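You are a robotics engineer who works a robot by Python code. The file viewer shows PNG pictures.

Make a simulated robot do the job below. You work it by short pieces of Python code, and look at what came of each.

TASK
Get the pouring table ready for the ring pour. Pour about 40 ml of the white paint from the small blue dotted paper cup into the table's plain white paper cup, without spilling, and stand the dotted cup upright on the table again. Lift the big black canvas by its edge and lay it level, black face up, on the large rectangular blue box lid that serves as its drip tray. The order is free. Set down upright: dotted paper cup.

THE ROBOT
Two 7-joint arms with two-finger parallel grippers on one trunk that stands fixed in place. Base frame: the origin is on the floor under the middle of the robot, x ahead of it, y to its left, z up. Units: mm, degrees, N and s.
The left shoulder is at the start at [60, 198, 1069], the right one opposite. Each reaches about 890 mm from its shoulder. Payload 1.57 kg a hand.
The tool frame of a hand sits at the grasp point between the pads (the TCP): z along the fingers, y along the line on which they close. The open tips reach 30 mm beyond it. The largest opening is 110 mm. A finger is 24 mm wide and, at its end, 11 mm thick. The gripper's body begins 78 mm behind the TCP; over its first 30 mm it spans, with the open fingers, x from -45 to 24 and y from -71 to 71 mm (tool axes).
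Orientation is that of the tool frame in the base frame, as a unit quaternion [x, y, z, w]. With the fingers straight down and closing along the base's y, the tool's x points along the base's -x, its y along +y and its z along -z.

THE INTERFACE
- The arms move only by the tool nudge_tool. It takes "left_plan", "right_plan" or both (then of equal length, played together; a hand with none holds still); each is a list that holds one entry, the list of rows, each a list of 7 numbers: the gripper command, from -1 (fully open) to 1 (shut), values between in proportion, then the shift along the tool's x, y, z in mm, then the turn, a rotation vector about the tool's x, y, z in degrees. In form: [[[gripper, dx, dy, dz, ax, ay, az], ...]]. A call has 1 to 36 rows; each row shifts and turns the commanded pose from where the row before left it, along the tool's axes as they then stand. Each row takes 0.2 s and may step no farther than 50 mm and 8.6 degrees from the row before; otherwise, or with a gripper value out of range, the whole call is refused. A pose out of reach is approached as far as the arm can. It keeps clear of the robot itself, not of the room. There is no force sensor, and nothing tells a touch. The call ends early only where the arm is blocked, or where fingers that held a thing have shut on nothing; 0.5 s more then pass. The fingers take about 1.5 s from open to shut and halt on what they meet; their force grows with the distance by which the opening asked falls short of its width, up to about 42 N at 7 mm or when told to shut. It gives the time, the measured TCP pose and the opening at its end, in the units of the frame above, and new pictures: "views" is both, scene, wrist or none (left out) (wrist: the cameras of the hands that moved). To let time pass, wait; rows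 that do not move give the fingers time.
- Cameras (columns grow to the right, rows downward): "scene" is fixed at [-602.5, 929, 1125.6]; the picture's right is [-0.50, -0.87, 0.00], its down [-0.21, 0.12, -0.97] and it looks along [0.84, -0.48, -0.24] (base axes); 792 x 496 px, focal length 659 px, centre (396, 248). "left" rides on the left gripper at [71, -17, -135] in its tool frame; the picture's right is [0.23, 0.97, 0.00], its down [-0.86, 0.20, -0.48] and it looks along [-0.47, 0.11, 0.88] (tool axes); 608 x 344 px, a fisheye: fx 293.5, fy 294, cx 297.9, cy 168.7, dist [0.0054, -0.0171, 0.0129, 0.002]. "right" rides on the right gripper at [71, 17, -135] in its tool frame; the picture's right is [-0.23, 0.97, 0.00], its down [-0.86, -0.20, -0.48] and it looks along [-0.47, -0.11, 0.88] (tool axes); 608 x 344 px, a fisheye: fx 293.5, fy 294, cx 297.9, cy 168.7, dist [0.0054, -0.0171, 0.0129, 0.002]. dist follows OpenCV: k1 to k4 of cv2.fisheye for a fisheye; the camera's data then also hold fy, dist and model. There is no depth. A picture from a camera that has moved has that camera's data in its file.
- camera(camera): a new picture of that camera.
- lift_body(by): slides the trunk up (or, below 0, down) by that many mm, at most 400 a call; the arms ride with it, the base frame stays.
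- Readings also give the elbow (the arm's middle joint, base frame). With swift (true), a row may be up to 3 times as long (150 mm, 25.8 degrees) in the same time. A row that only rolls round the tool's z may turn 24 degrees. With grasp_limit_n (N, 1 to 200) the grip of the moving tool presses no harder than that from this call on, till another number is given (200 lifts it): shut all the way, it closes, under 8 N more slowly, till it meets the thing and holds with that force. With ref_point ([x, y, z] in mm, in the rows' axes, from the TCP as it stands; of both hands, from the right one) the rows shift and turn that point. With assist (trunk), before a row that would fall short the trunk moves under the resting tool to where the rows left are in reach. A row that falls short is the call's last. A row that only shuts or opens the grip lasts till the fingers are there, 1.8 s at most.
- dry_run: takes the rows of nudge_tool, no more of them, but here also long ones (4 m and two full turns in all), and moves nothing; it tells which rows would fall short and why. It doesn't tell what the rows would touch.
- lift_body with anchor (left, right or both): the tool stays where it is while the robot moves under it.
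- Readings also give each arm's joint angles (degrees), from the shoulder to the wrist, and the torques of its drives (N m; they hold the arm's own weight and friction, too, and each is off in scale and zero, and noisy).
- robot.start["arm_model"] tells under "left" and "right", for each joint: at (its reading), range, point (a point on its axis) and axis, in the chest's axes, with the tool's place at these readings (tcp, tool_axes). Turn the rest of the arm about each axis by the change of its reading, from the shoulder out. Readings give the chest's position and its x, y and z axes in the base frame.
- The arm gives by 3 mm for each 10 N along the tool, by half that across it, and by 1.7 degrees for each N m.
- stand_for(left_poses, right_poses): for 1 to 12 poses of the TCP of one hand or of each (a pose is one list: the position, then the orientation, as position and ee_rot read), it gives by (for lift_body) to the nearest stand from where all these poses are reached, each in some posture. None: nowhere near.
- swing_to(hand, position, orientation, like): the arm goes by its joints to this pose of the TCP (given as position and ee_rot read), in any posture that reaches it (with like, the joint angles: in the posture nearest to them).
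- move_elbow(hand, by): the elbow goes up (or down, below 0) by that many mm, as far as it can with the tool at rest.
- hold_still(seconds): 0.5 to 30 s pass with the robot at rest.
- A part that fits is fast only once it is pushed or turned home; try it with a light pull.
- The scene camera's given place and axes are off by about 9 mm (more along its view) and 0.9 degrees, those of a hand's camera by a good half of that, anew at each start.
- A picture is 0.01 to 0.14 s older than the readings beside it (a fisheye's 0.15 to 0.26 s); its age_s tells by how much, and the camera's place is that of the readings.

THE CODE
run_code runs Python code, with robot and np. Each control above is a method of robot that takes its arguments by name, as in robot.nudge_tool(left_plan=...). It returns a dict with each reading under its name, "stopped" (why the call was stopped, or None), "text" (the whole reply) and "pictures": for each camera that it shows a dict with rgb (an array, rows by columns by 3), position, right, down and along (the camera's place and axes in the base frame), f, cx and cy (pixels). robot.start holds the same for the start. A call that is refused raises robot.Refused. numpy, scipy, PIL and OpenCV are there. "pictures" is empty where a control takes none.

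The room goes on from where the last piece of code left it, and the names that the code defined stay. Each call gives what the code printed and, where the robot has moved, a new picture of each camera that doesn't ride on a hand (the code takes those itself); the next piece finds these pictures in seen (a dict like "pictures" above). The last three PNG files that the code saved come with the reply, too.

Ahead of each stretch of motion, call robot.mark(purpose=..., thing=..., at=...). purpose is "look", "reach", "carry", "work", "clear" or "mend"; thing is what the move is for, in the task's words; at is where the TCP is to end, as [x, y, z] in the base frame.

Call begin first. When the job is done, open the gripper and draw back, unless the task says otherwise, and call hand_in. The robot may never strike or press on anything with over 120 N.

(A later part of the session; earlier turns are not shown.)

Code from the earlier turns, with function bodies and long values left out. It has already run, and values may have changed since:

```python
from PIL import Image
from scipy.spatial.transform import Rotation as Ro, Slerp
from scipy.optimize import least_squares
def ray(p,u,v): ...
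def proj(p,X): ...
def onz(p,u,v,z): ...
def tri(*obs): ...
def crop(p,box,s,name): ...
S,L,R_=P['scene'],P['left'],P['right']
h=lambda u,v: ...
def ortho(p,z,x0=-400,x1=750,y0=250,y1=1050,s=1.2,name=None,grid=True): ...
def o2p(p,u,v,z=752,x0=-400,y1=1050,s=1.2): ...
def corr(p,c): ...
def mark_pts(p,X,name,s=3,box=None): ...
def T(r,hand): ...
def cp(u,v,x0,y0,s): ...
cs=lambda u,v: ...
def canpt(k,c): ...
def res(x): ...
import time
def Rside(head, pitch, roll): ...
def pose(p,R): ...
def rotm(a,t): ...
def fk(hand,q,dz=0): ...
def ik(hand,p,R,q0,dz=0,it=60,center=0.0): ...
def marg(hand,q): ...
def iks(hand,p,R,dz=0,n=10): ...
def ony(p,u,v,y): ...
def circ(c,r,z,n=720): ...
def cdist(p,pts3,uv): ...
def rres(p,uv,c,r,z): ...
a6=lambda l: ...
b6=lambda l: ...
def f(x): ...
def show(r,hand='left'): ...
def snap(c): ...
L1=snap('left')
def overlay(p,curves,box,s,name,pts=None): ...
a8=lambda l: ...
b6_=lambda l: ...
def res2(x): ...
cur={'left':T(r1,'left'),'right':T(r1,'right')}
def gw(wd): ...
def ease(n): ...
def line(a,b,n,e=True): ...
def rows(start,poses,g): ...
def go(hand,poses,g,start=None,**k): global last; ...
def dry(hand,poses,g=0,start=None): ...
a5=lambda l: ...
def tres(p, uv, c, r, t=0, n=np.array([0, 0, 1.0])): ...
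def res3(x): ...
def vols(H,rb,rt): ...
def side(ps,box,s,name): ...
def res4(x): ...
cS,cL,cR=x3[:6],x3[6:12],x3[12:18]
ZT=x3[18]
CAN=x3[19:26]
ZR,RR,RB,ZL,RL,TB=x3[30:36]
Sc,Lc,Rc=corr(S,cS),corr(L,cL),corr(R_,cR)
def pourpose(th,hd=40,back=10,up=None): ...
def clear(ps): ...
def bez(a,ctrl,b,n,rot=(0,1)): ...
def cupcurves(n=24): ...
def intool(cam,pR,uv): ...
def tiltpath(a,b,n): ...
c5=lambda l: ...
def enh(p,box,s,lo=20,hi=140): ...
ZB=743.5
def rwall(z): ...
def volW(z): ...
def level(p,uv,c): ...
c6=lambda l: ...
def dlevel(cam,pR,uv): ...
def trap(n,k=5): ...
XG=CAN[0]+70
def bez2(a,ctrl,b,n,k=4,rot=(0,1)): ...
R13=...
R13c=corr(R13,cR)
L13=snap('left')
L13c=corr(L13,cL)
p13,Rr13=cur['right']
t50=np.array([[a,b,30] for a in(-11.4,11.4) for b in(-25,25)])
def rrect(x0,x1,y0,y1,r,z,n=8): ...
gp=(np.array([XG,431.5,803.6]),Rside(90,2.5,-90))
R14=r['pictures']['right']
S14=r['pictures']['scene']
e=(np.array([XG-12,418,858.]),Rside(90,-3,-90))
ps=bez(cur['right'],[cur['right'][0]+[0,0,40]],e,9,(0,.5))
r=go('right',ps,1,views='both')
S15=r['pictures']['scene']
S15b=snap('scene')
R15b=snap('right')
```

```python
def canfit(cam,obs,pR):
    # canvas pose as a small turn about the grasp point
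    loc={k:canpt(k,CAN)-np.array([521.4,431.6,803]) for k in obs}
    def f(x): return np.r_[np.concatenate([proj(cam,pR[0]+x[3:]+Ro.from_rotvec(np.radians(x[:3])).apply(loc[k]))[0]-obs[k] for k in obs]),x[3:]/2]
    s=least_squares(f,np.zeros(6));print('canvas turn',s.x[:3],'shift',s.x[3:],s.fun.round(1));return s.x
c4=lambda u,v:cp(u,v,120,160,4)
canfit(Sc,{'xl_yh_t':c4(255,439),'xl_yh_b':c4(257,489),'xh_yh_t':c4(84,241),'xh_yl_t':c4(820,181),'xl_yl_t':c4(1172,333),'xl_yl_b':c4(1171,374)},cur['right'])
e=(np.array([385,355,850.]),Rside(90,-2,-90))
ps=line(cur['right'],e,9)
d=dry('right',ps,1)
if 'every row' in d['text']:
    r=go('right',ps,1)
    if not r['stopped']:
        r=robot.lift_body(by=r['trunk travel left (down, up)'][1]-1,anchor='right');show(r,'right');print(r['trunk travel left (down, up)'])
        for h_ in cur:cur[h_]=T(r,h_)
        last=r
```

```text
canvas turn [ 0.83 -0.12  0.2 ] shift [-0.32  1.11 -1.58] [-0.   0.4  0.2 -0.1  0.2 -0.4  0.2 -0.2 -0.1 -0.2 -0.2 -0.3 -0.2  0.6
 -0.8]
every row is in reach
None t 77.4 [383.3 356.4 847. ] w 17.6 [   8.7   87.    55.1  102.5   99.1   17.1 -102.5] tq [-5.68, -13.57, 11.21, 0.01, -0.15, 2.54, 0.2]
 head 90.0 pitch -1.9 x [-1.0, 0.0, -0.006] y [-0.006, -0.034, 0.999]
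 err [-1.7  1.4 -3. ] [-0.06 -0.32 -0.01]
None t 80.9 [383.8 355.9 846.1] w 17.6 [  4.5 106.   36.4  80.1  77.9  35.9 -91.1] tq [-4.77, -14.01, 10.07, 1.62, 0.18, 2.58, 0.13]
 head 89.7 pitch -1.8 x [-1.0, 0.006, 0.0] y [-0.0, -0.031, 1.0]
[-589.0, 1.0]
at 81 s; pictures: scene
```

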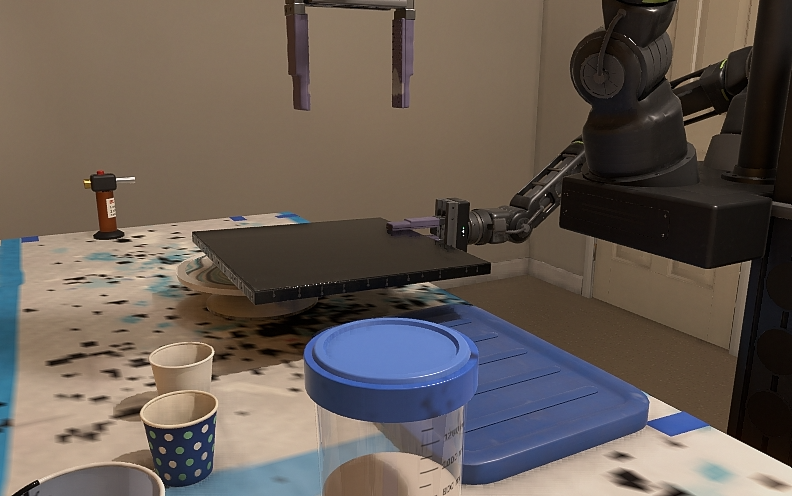

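```python
L16=snap('left');crop(L16,(0,0,608,344),2,'a.png')
L1c=corr(L1,cL)
def tang(cam,uv,c):
    o,d=ray(cam,*uv);d=d[:2]/np.linalg.norm(d[:2]);return abs(d[0]*(c-o[:2])[1]-d[1]*(c-o[:2])[0])
s=least_squares(lambda x:[tang(c_,h(*uv),x[:2])-x[2] for c_,uv in [(Sc,(638,900)),(Sc,(927,900)),(L1c,(10,328)),(L1c,(100,435))]],[-250,730,55]);print('jar',s.x,s.fun)
e=(np.array([108,289,786.]),Rside(90,-0.7,-90))
ps=bez2(cur['right'],[[250,310,845],[135,289,822]],e,16,5)
print(np.array([a for a,b in ps]).round())
f_=(np.array([108,290,772.]),Rside(90,-0.3,-90))
d=dry('right',ps+line(e,f_,3)+line(f_,(f_[0]+[15,-55,0],f_[1]),4),1)
```

```text
jar [-234.75  721.22   52.37] [ 0.1  -0.    1.21 -1.31]
[[377. 354. 846.]
 [364. 349. 846.]
 [344. 343. 845.]
 [319. 335. 844.]
 [288. 326. 841.]
 [259. 318. 838.]
 [231. 311. 834.]
 [206. 305. 829.]
 [183. 300. 824.]
 [162. 296. 817.]
 [144. 293. 810.]
 [129. 291. 803.]
 [119. 290. 796.]
 [113. 289. 791.]
 [109. 289. 788.]
 [108. 289. 786.]]
every row is in reach
at 81 s; pictures: scene, a.png
```

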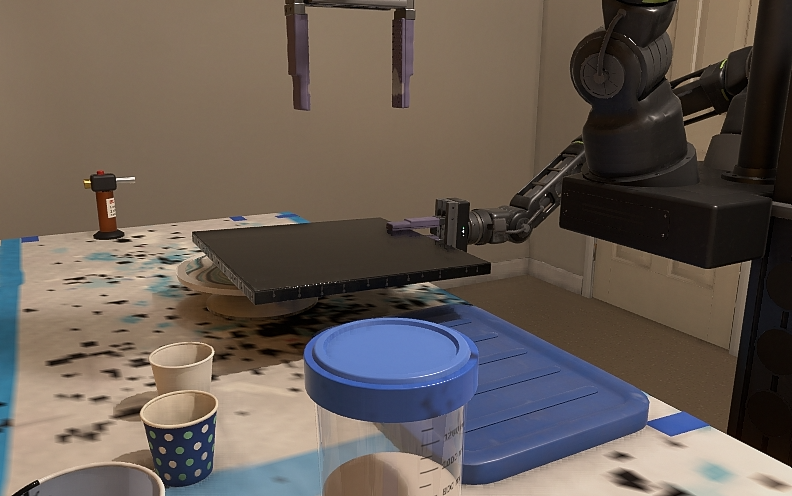

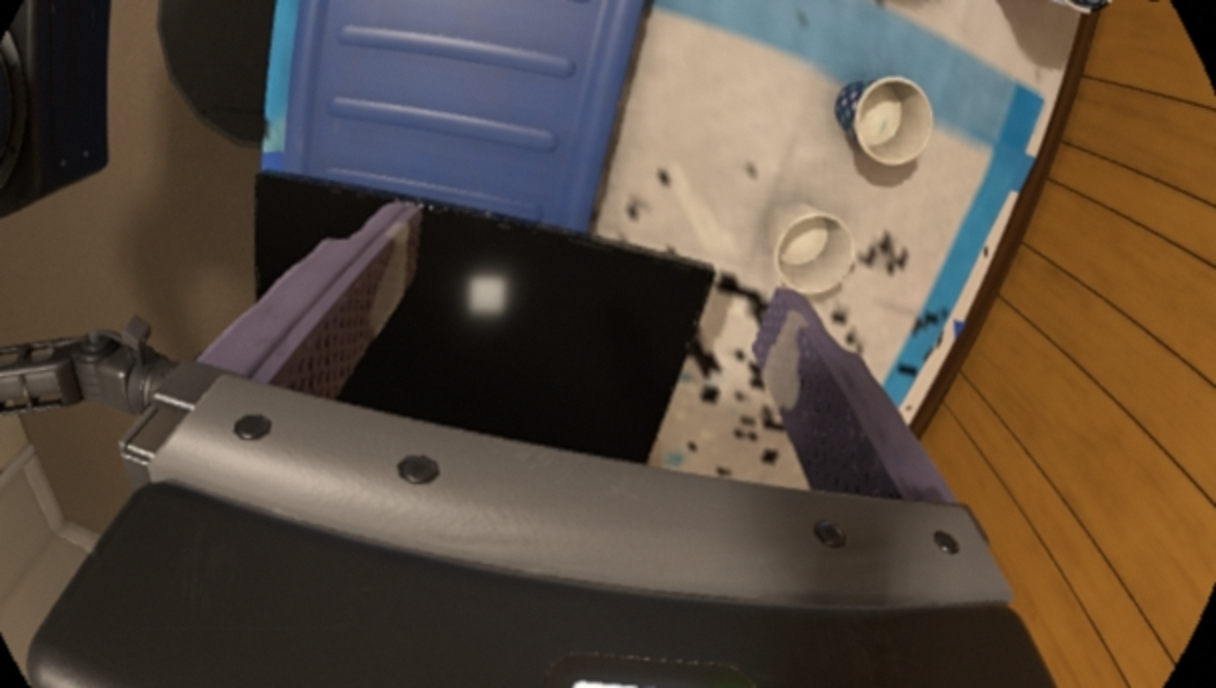

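```python
r=go('right',ps,1,views='both');R17=r['pictures']['right'];S17=r['pictures']['scene'];r17=r;print(r['trunk travel left (down, up)'])
overlay(corr(R17,cR),[rrect(-168,231,327,615,45,z,24) for z in (ZT,ZT+22)],(100,0,450,290),4,'a.png');crop(S17,(260,250,740,496),3,'b.png')
```

```text
None t 84.7 [106.8 289.7 787. ] w 17.6 [  -1.9  116.9   16.6  108.2  111.8   62.7 -141.8] tq [-2.8, -7.29, 7.47, 4.66, -1.89, 1.62, 0.2]
 head 90.4 pitch -1.0 x [-1.0, -0.007, -0.001] y [-0.001, -0.017, 1.0]
 err [-1.2  0.7  1. ] [ 0.27 -0.08  0.4 ]
[-589.0, 1.0]
at 85 s; pictures: scene, a.png, b.png
```

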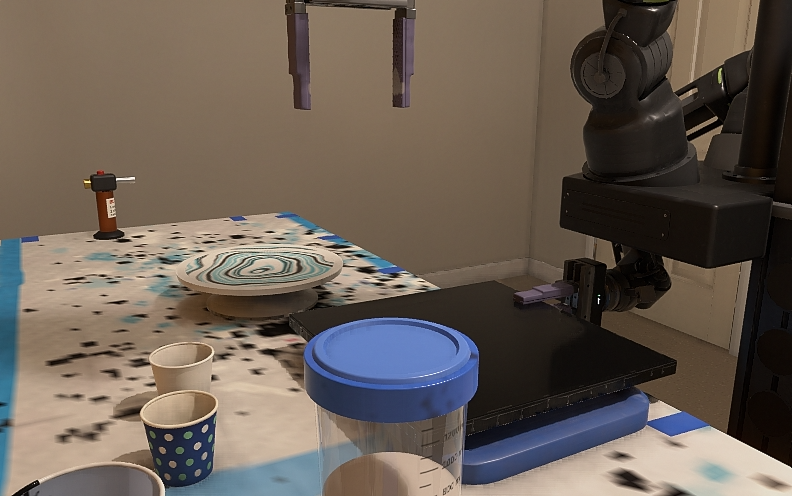

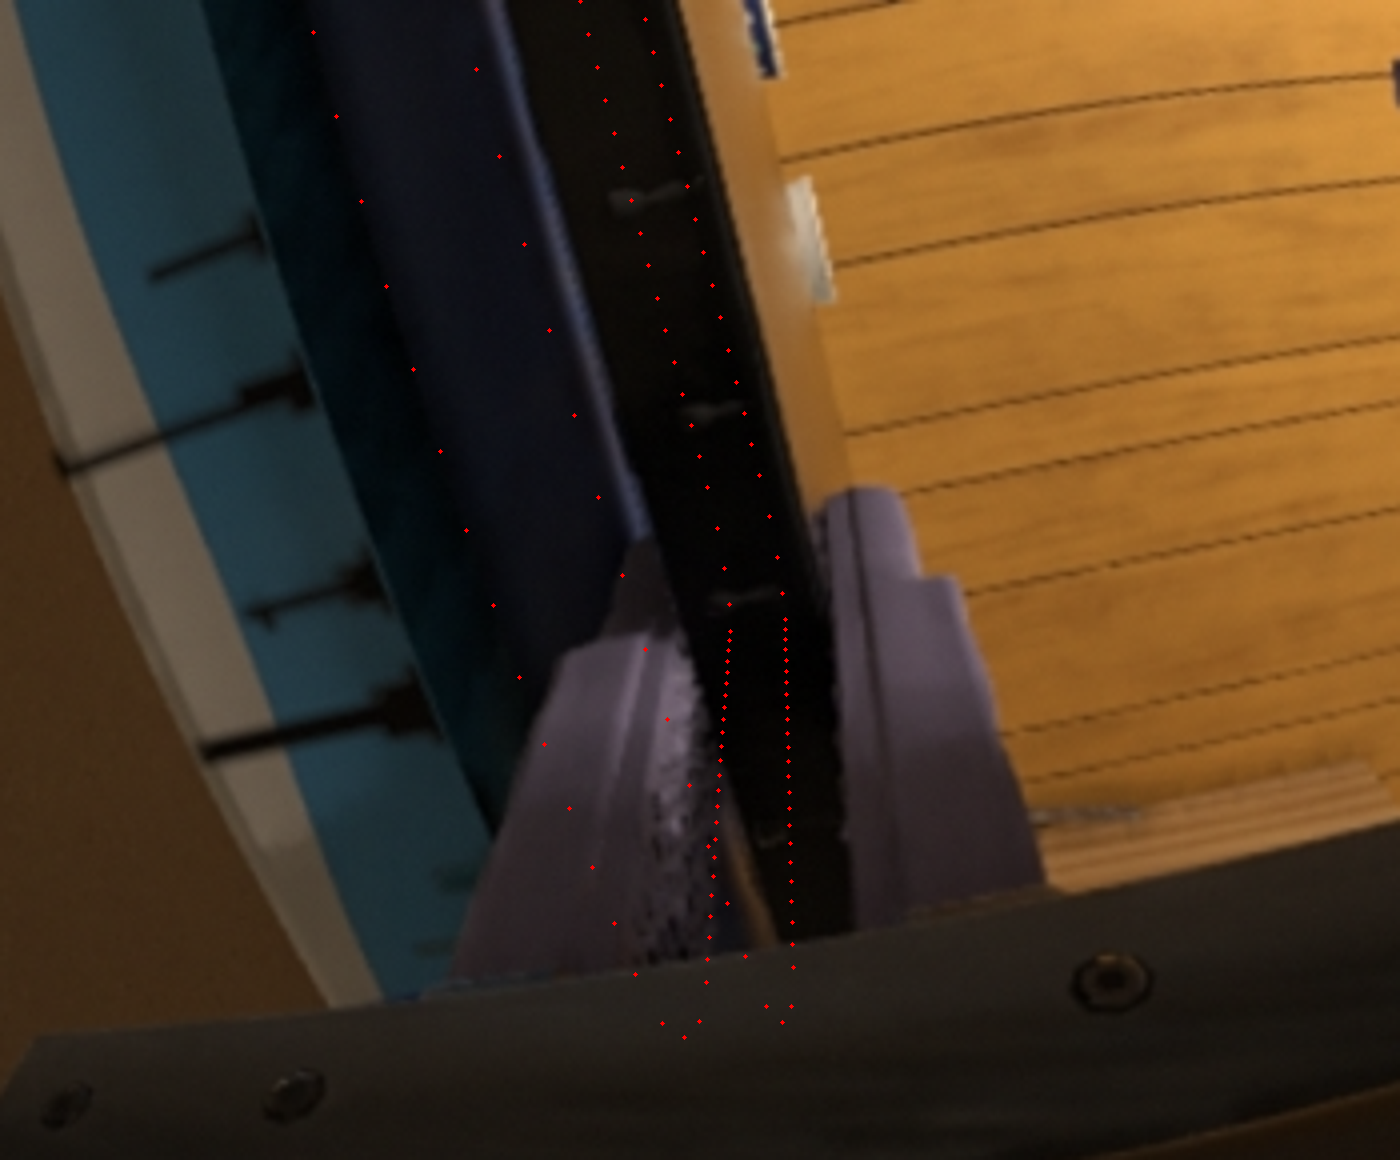

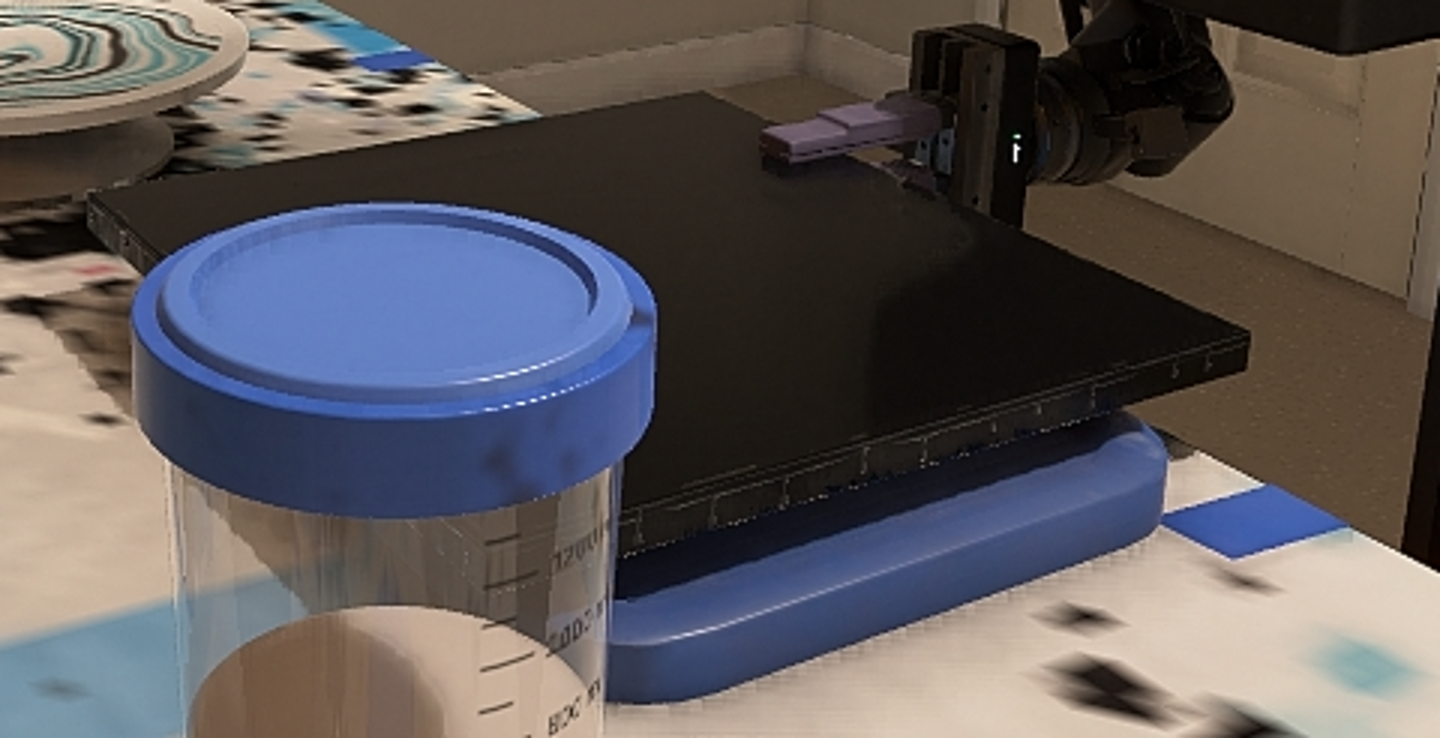

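```python
c3=lambda u,v:cp(u,v,260,250,3)
canfit(Sc,{'xh_yh_t':c3(88,193),'xh_yh_b':c3(89,228),'xh_yl_t':c3(703,91),'xl_yl_t':c3(1251,331),'xl_yl_b':c3(1248,370)},cur['right'])
f_=(np.array([107,289.5,772.8]),Rside(90,0.2,-90))
ps=line(cur['right'],f_,6)
d=dry('right',ps+line(f_,(f_[0]+[15,-55,0],f_[1]),4),1)
if 'every row' in d['text']:
    r=go('right',ps,1,views='both');R18=r['pictures']['right'];S18=r['pictures']['scene'];r18=r;print(r['trunk travel left (down, up)'])
    q=corr(R18,cR);q['rgb']=(255*(R18['rgb']/255.)**.55).astype(np.uint8)
    overlay(q,[rrect(-168,231,327,615,45,z,24) for z in (ZT,)],(100,0,450,290),4,'a.png');crop(S18,(260,250,740,496),3,'b.png')
```

```text
canvas turn [ 0.82 -0.44  0.89] shift [0.44 1.68 0.3 ] [ 0.4  0.1  0.3 -0.1 -0.   0.1  0.3  0.  -0.5 -0.1  0.2  0.8  0.2]
every row is in reach
None t 86.3 [107.6 288.7 772.3] w 17.6 [  -3.   118.    15.7  106.4  112.4   63.9 -140.8] tq [-2.47, -7.26, 6.53, 4.15, -1.5, 1.34, 0.03]
 head 89.9 pitch -0.1 x [-1.0, 0.001, 0.001] y [0.001, -0.001, 1.0]
 err [ 0.6 -0.8 -0.5] [ 0.28  0.08 -0.08]
[-589.0, 1.0]
at 86 s; pictures: scene, a.png, b.png
```

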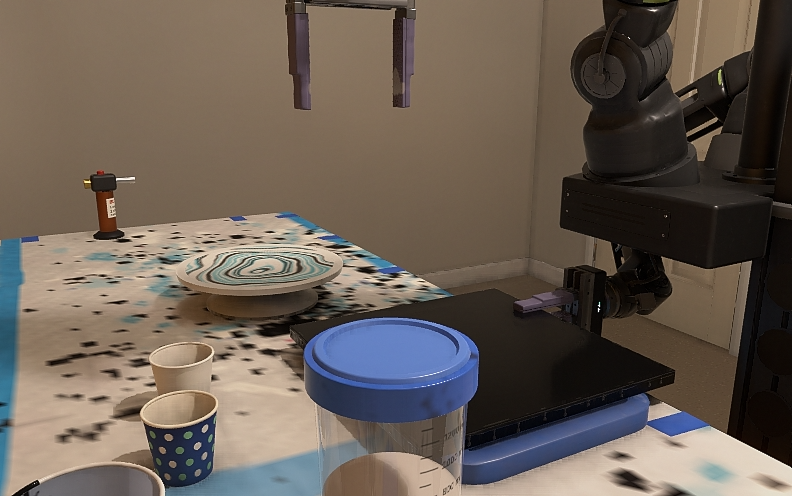

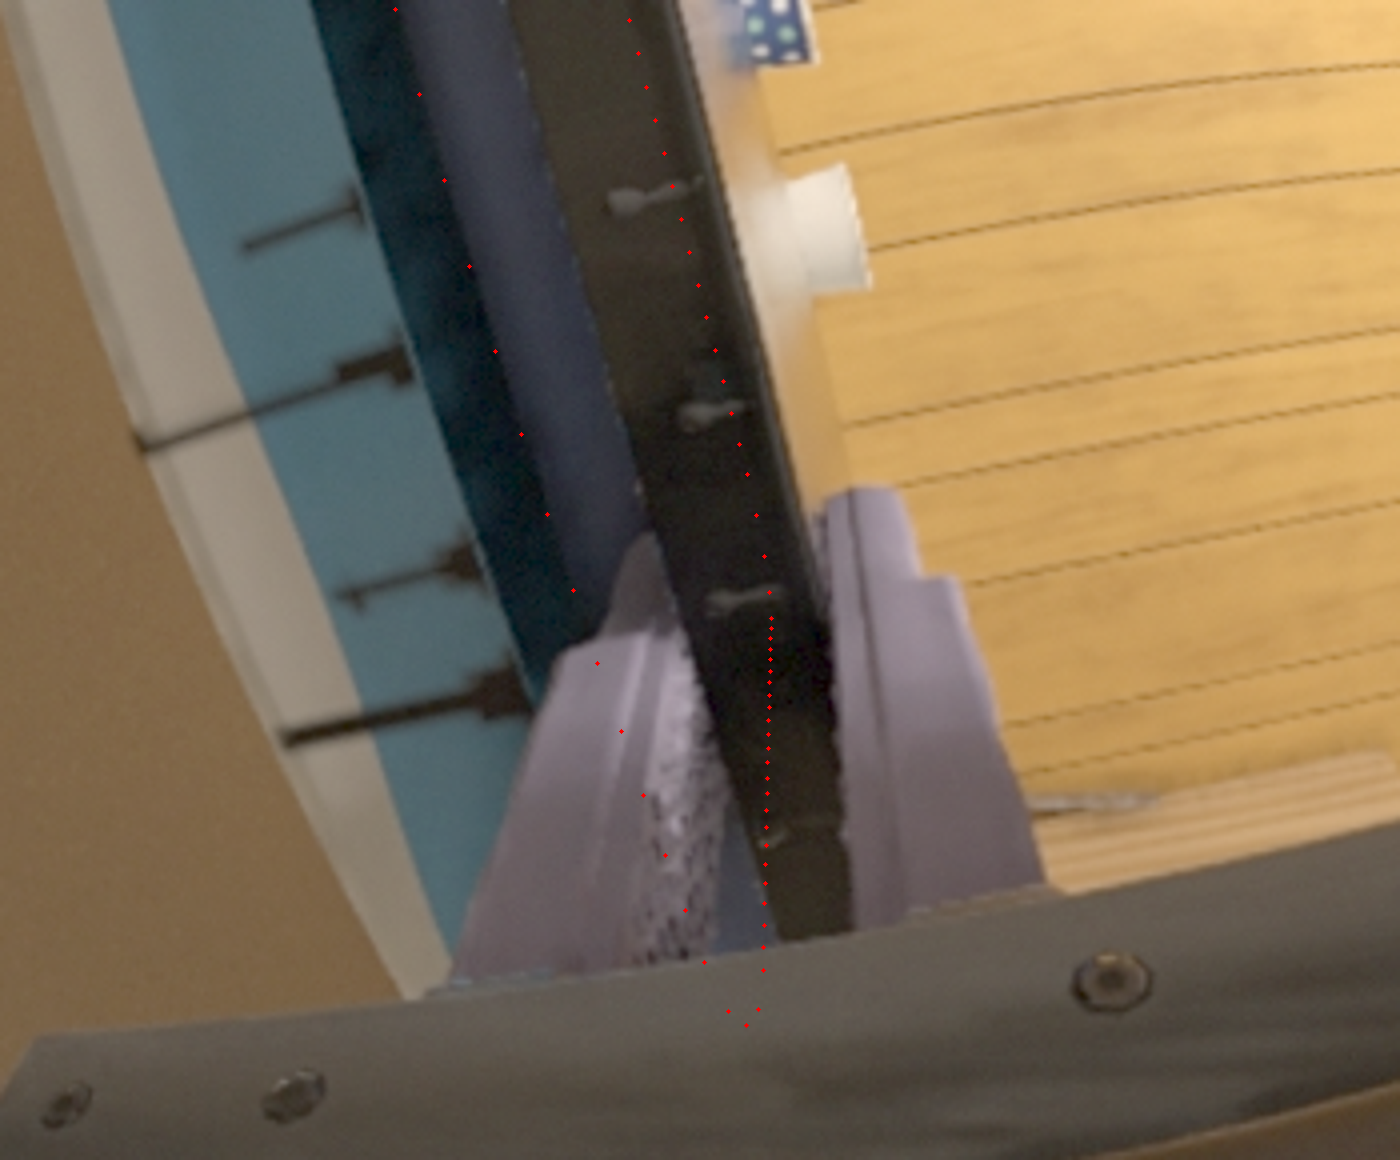

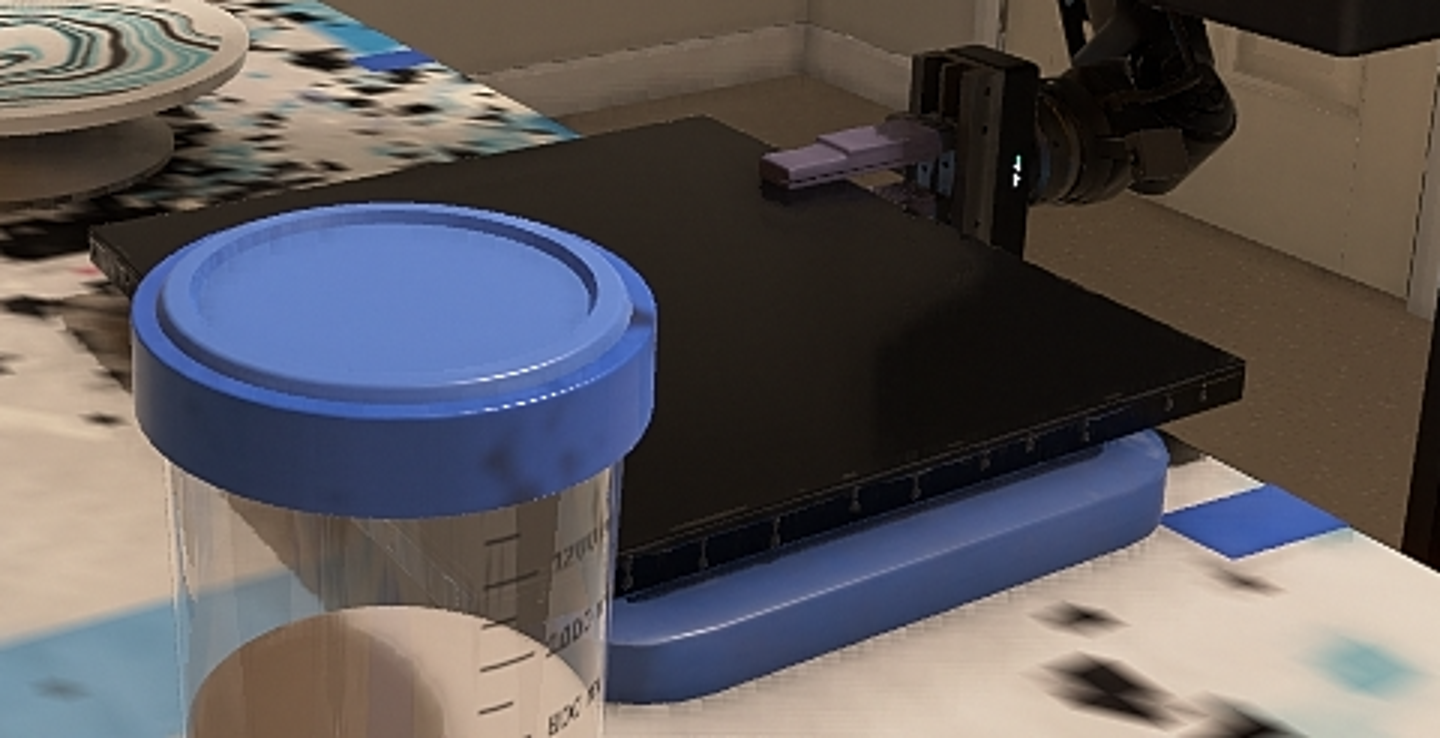

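```python
p,R=cur['right'];e=(np.array([235,185,785.]),Rside(90,1,-90))
ps=[cur['right']]+bez(cur['right'],[p+[5,-85,0]],e,13)
g=[gw(28) if a[1]>236 else -1 for a,b in ps];print(np.array([a for a,b in ps]).round().tolist(),np.round(g,2))
d=dry('right',ps,g)
if 'every row' in d['text']:
    robot.mark(purpose='clear',thing='big black canvas',at=e[0].tolist())
    r=go('right',ps,g)
    time.sleep(1.5)
    S19=snap('scene');L19=snap('left');R19=snap('right')
    crop(S19,(260,250,740,496),3,'a.png');crop(L19,(0,0,608,344),2,'b.png');crop(R19,(0,0,608,344),2,'c.png')
```

```text
[[108.0, 289.0, 772.0], [108.0, 286.0, 772.0], [109.0, 278.0, 772.0], [111.0, 267.0, 773.0], [116.0, 254.0, 773.0], [124.0, 240.0, 774.0], [135.0, 226.0, 775.0], [150.0, 215.0, 776.0], [167.0, 205.0, 778.0], [186.0, 197.0, 780.0], [204.0, 191.0, 782.0], [220.0, 188.0, 783.0], [231.0, 186.0, 785.0], [235.0, 185.0, 785.0]] [ 0.49  0.49  0.49  0.49  0.49  0.49 -1.   -1.   -1.   -1.   -1.   -1.
 -1.   -1.  ]
every row is in reach
None t 90.5 [235.  184.3 787. ] w 110.2 [   3.6   95.4    3.5  113.4   99.1   66.6 -121.5] tq [-4.11, -10.1, 4.25, 2.3, -0.67, 1.04, -0.05]
 head 90.0 pitch 1.2 x [-1.0, -0.0, -0.003] y [-0.003, 0.021, 1.0]
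 err [ 0.  -0.7  2. ] [-0.21 -0.16  0.  ]
at 91 s; pictures: scene, a.png, b.png, c.png
```

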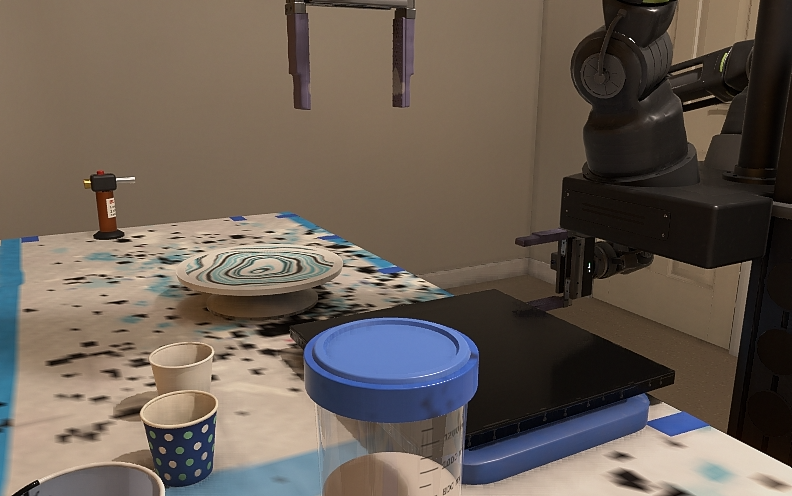

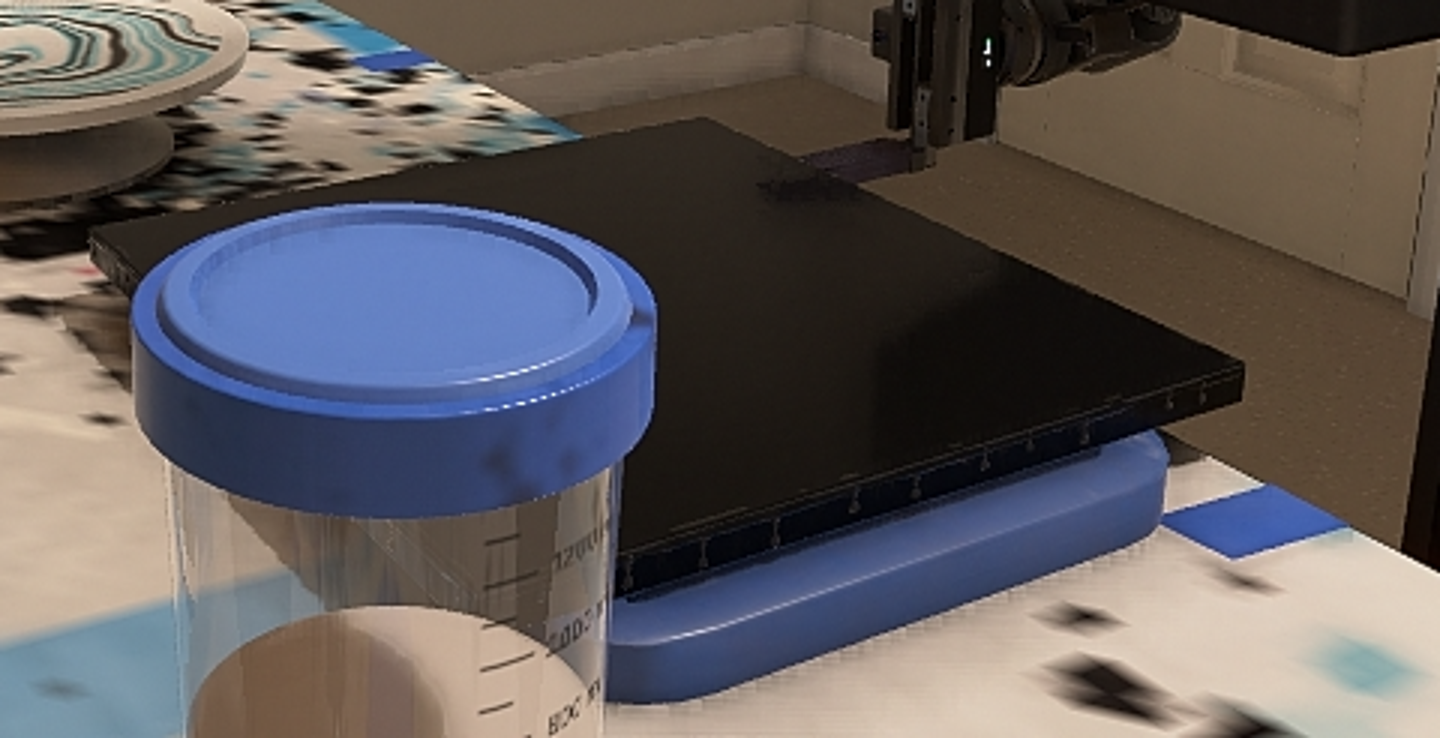

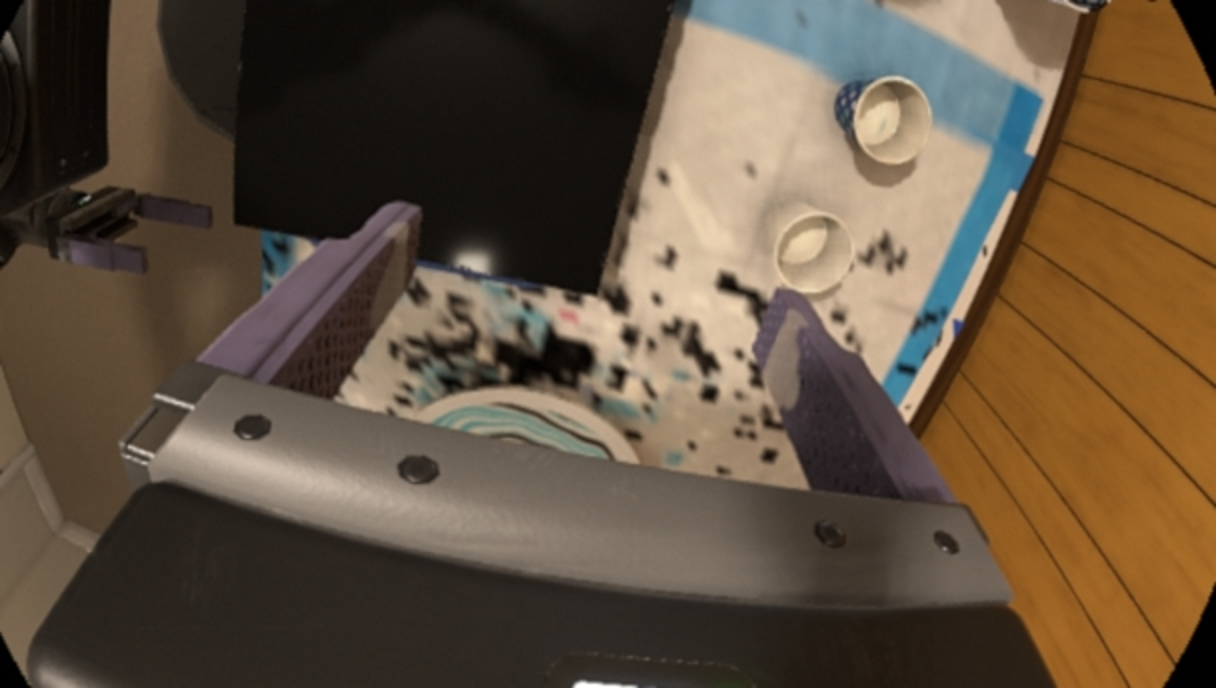

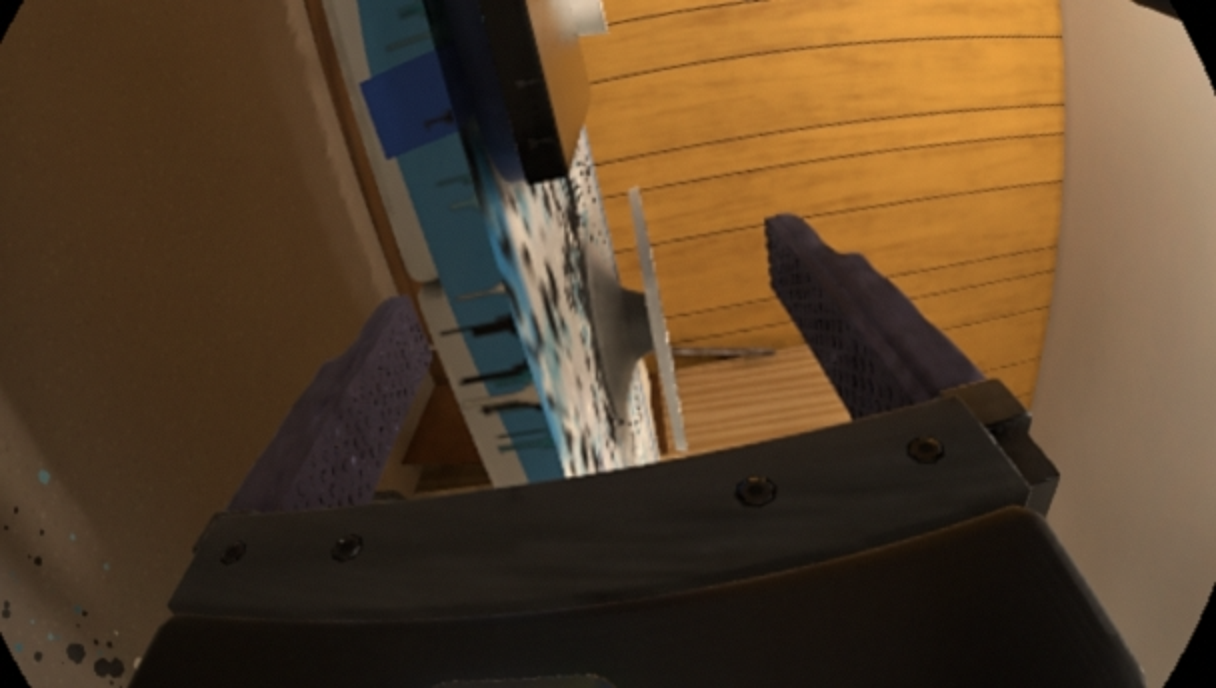

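```python
canfit(Sc,{'xh_yh_t':c3(90,228),'xh_yh_b':c3(91,261),'xh_yl_t':c3(702,117),'xl_yl_t':c3(1245,362),'xl_yl_b':c3(1242,401)},T(r18,'right'))
L19c=corr(L19,cL)
cw=onz(L19c,*h(814.5,253),ZR)[:2];cd=onz(L19c,*h(892,120),ZR)[:2];print(cw,cd)
overlay(L19c,[circ(cw,35,ZR,12),circ(cw,rwall(ZB+18.8),ZB+18.8,20),circ(cd,35,ZR,12)],(370,25,480,160),8,'a.png')
Image.fromarray(np.clip(np.abs(S19['rgb'].astype(int)-S['rgb'])*3,0,255).astype(np.uint8)).save('b.png')
```

```text
canvas turn [ 0.42 -0.22  0.69] shift [0.61 1.9  0.07] [ 0.3 -0.1  0.3  0.1  0.1  0.   0.3  0.1 -0.4 -0.1  0.3  0.9  0. ]
[120.99 797.83] [ -5.6 823.8]
at 91 s; pictures: a.png, b.png
```

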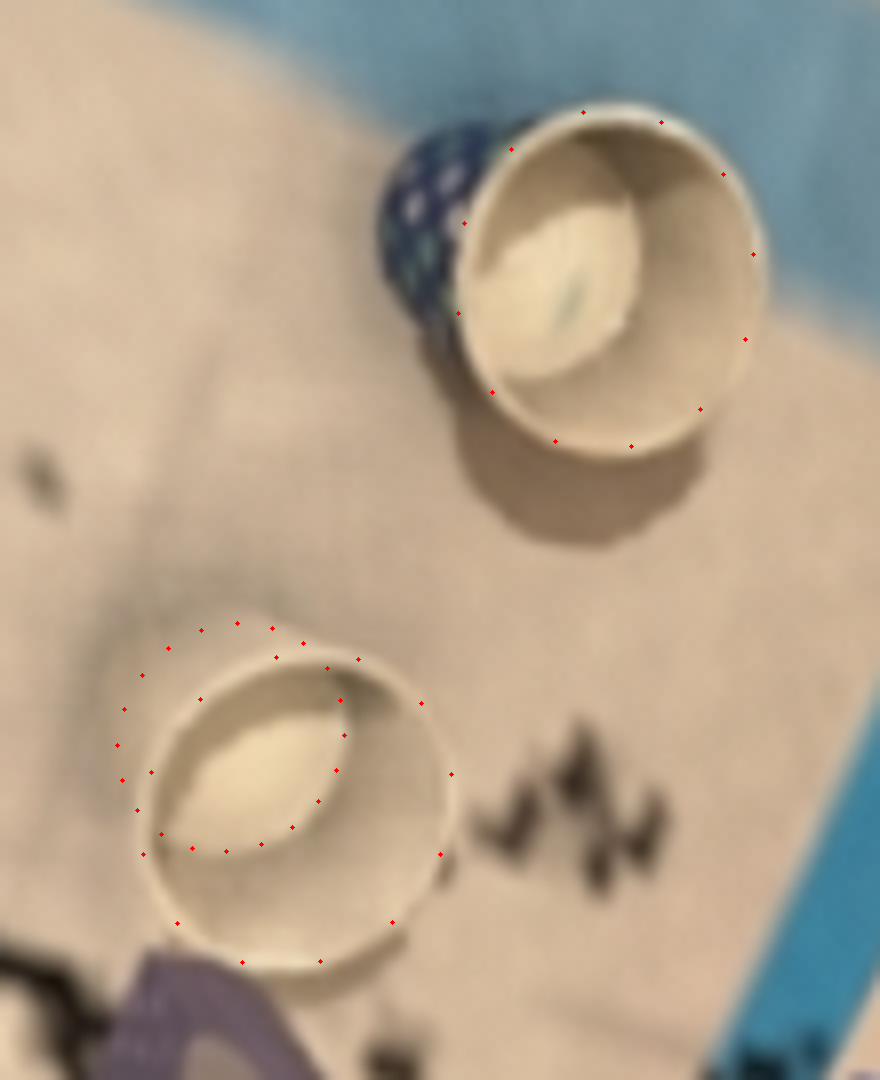

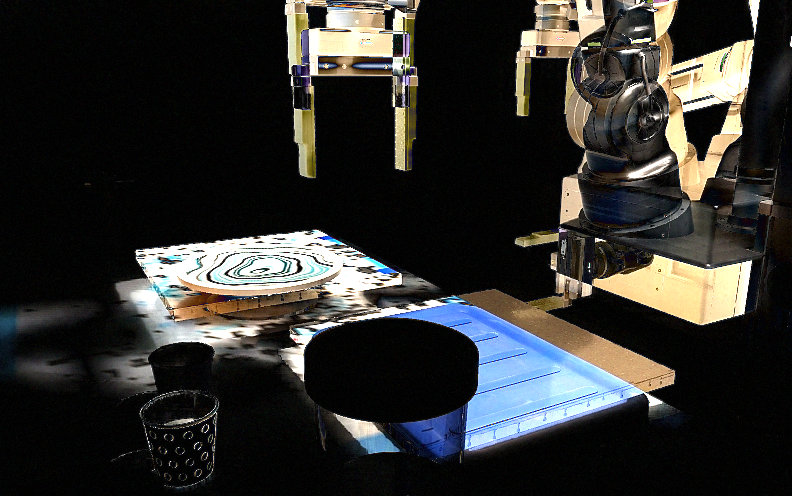

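Request:
hand_in()

```text
Handed in.
```

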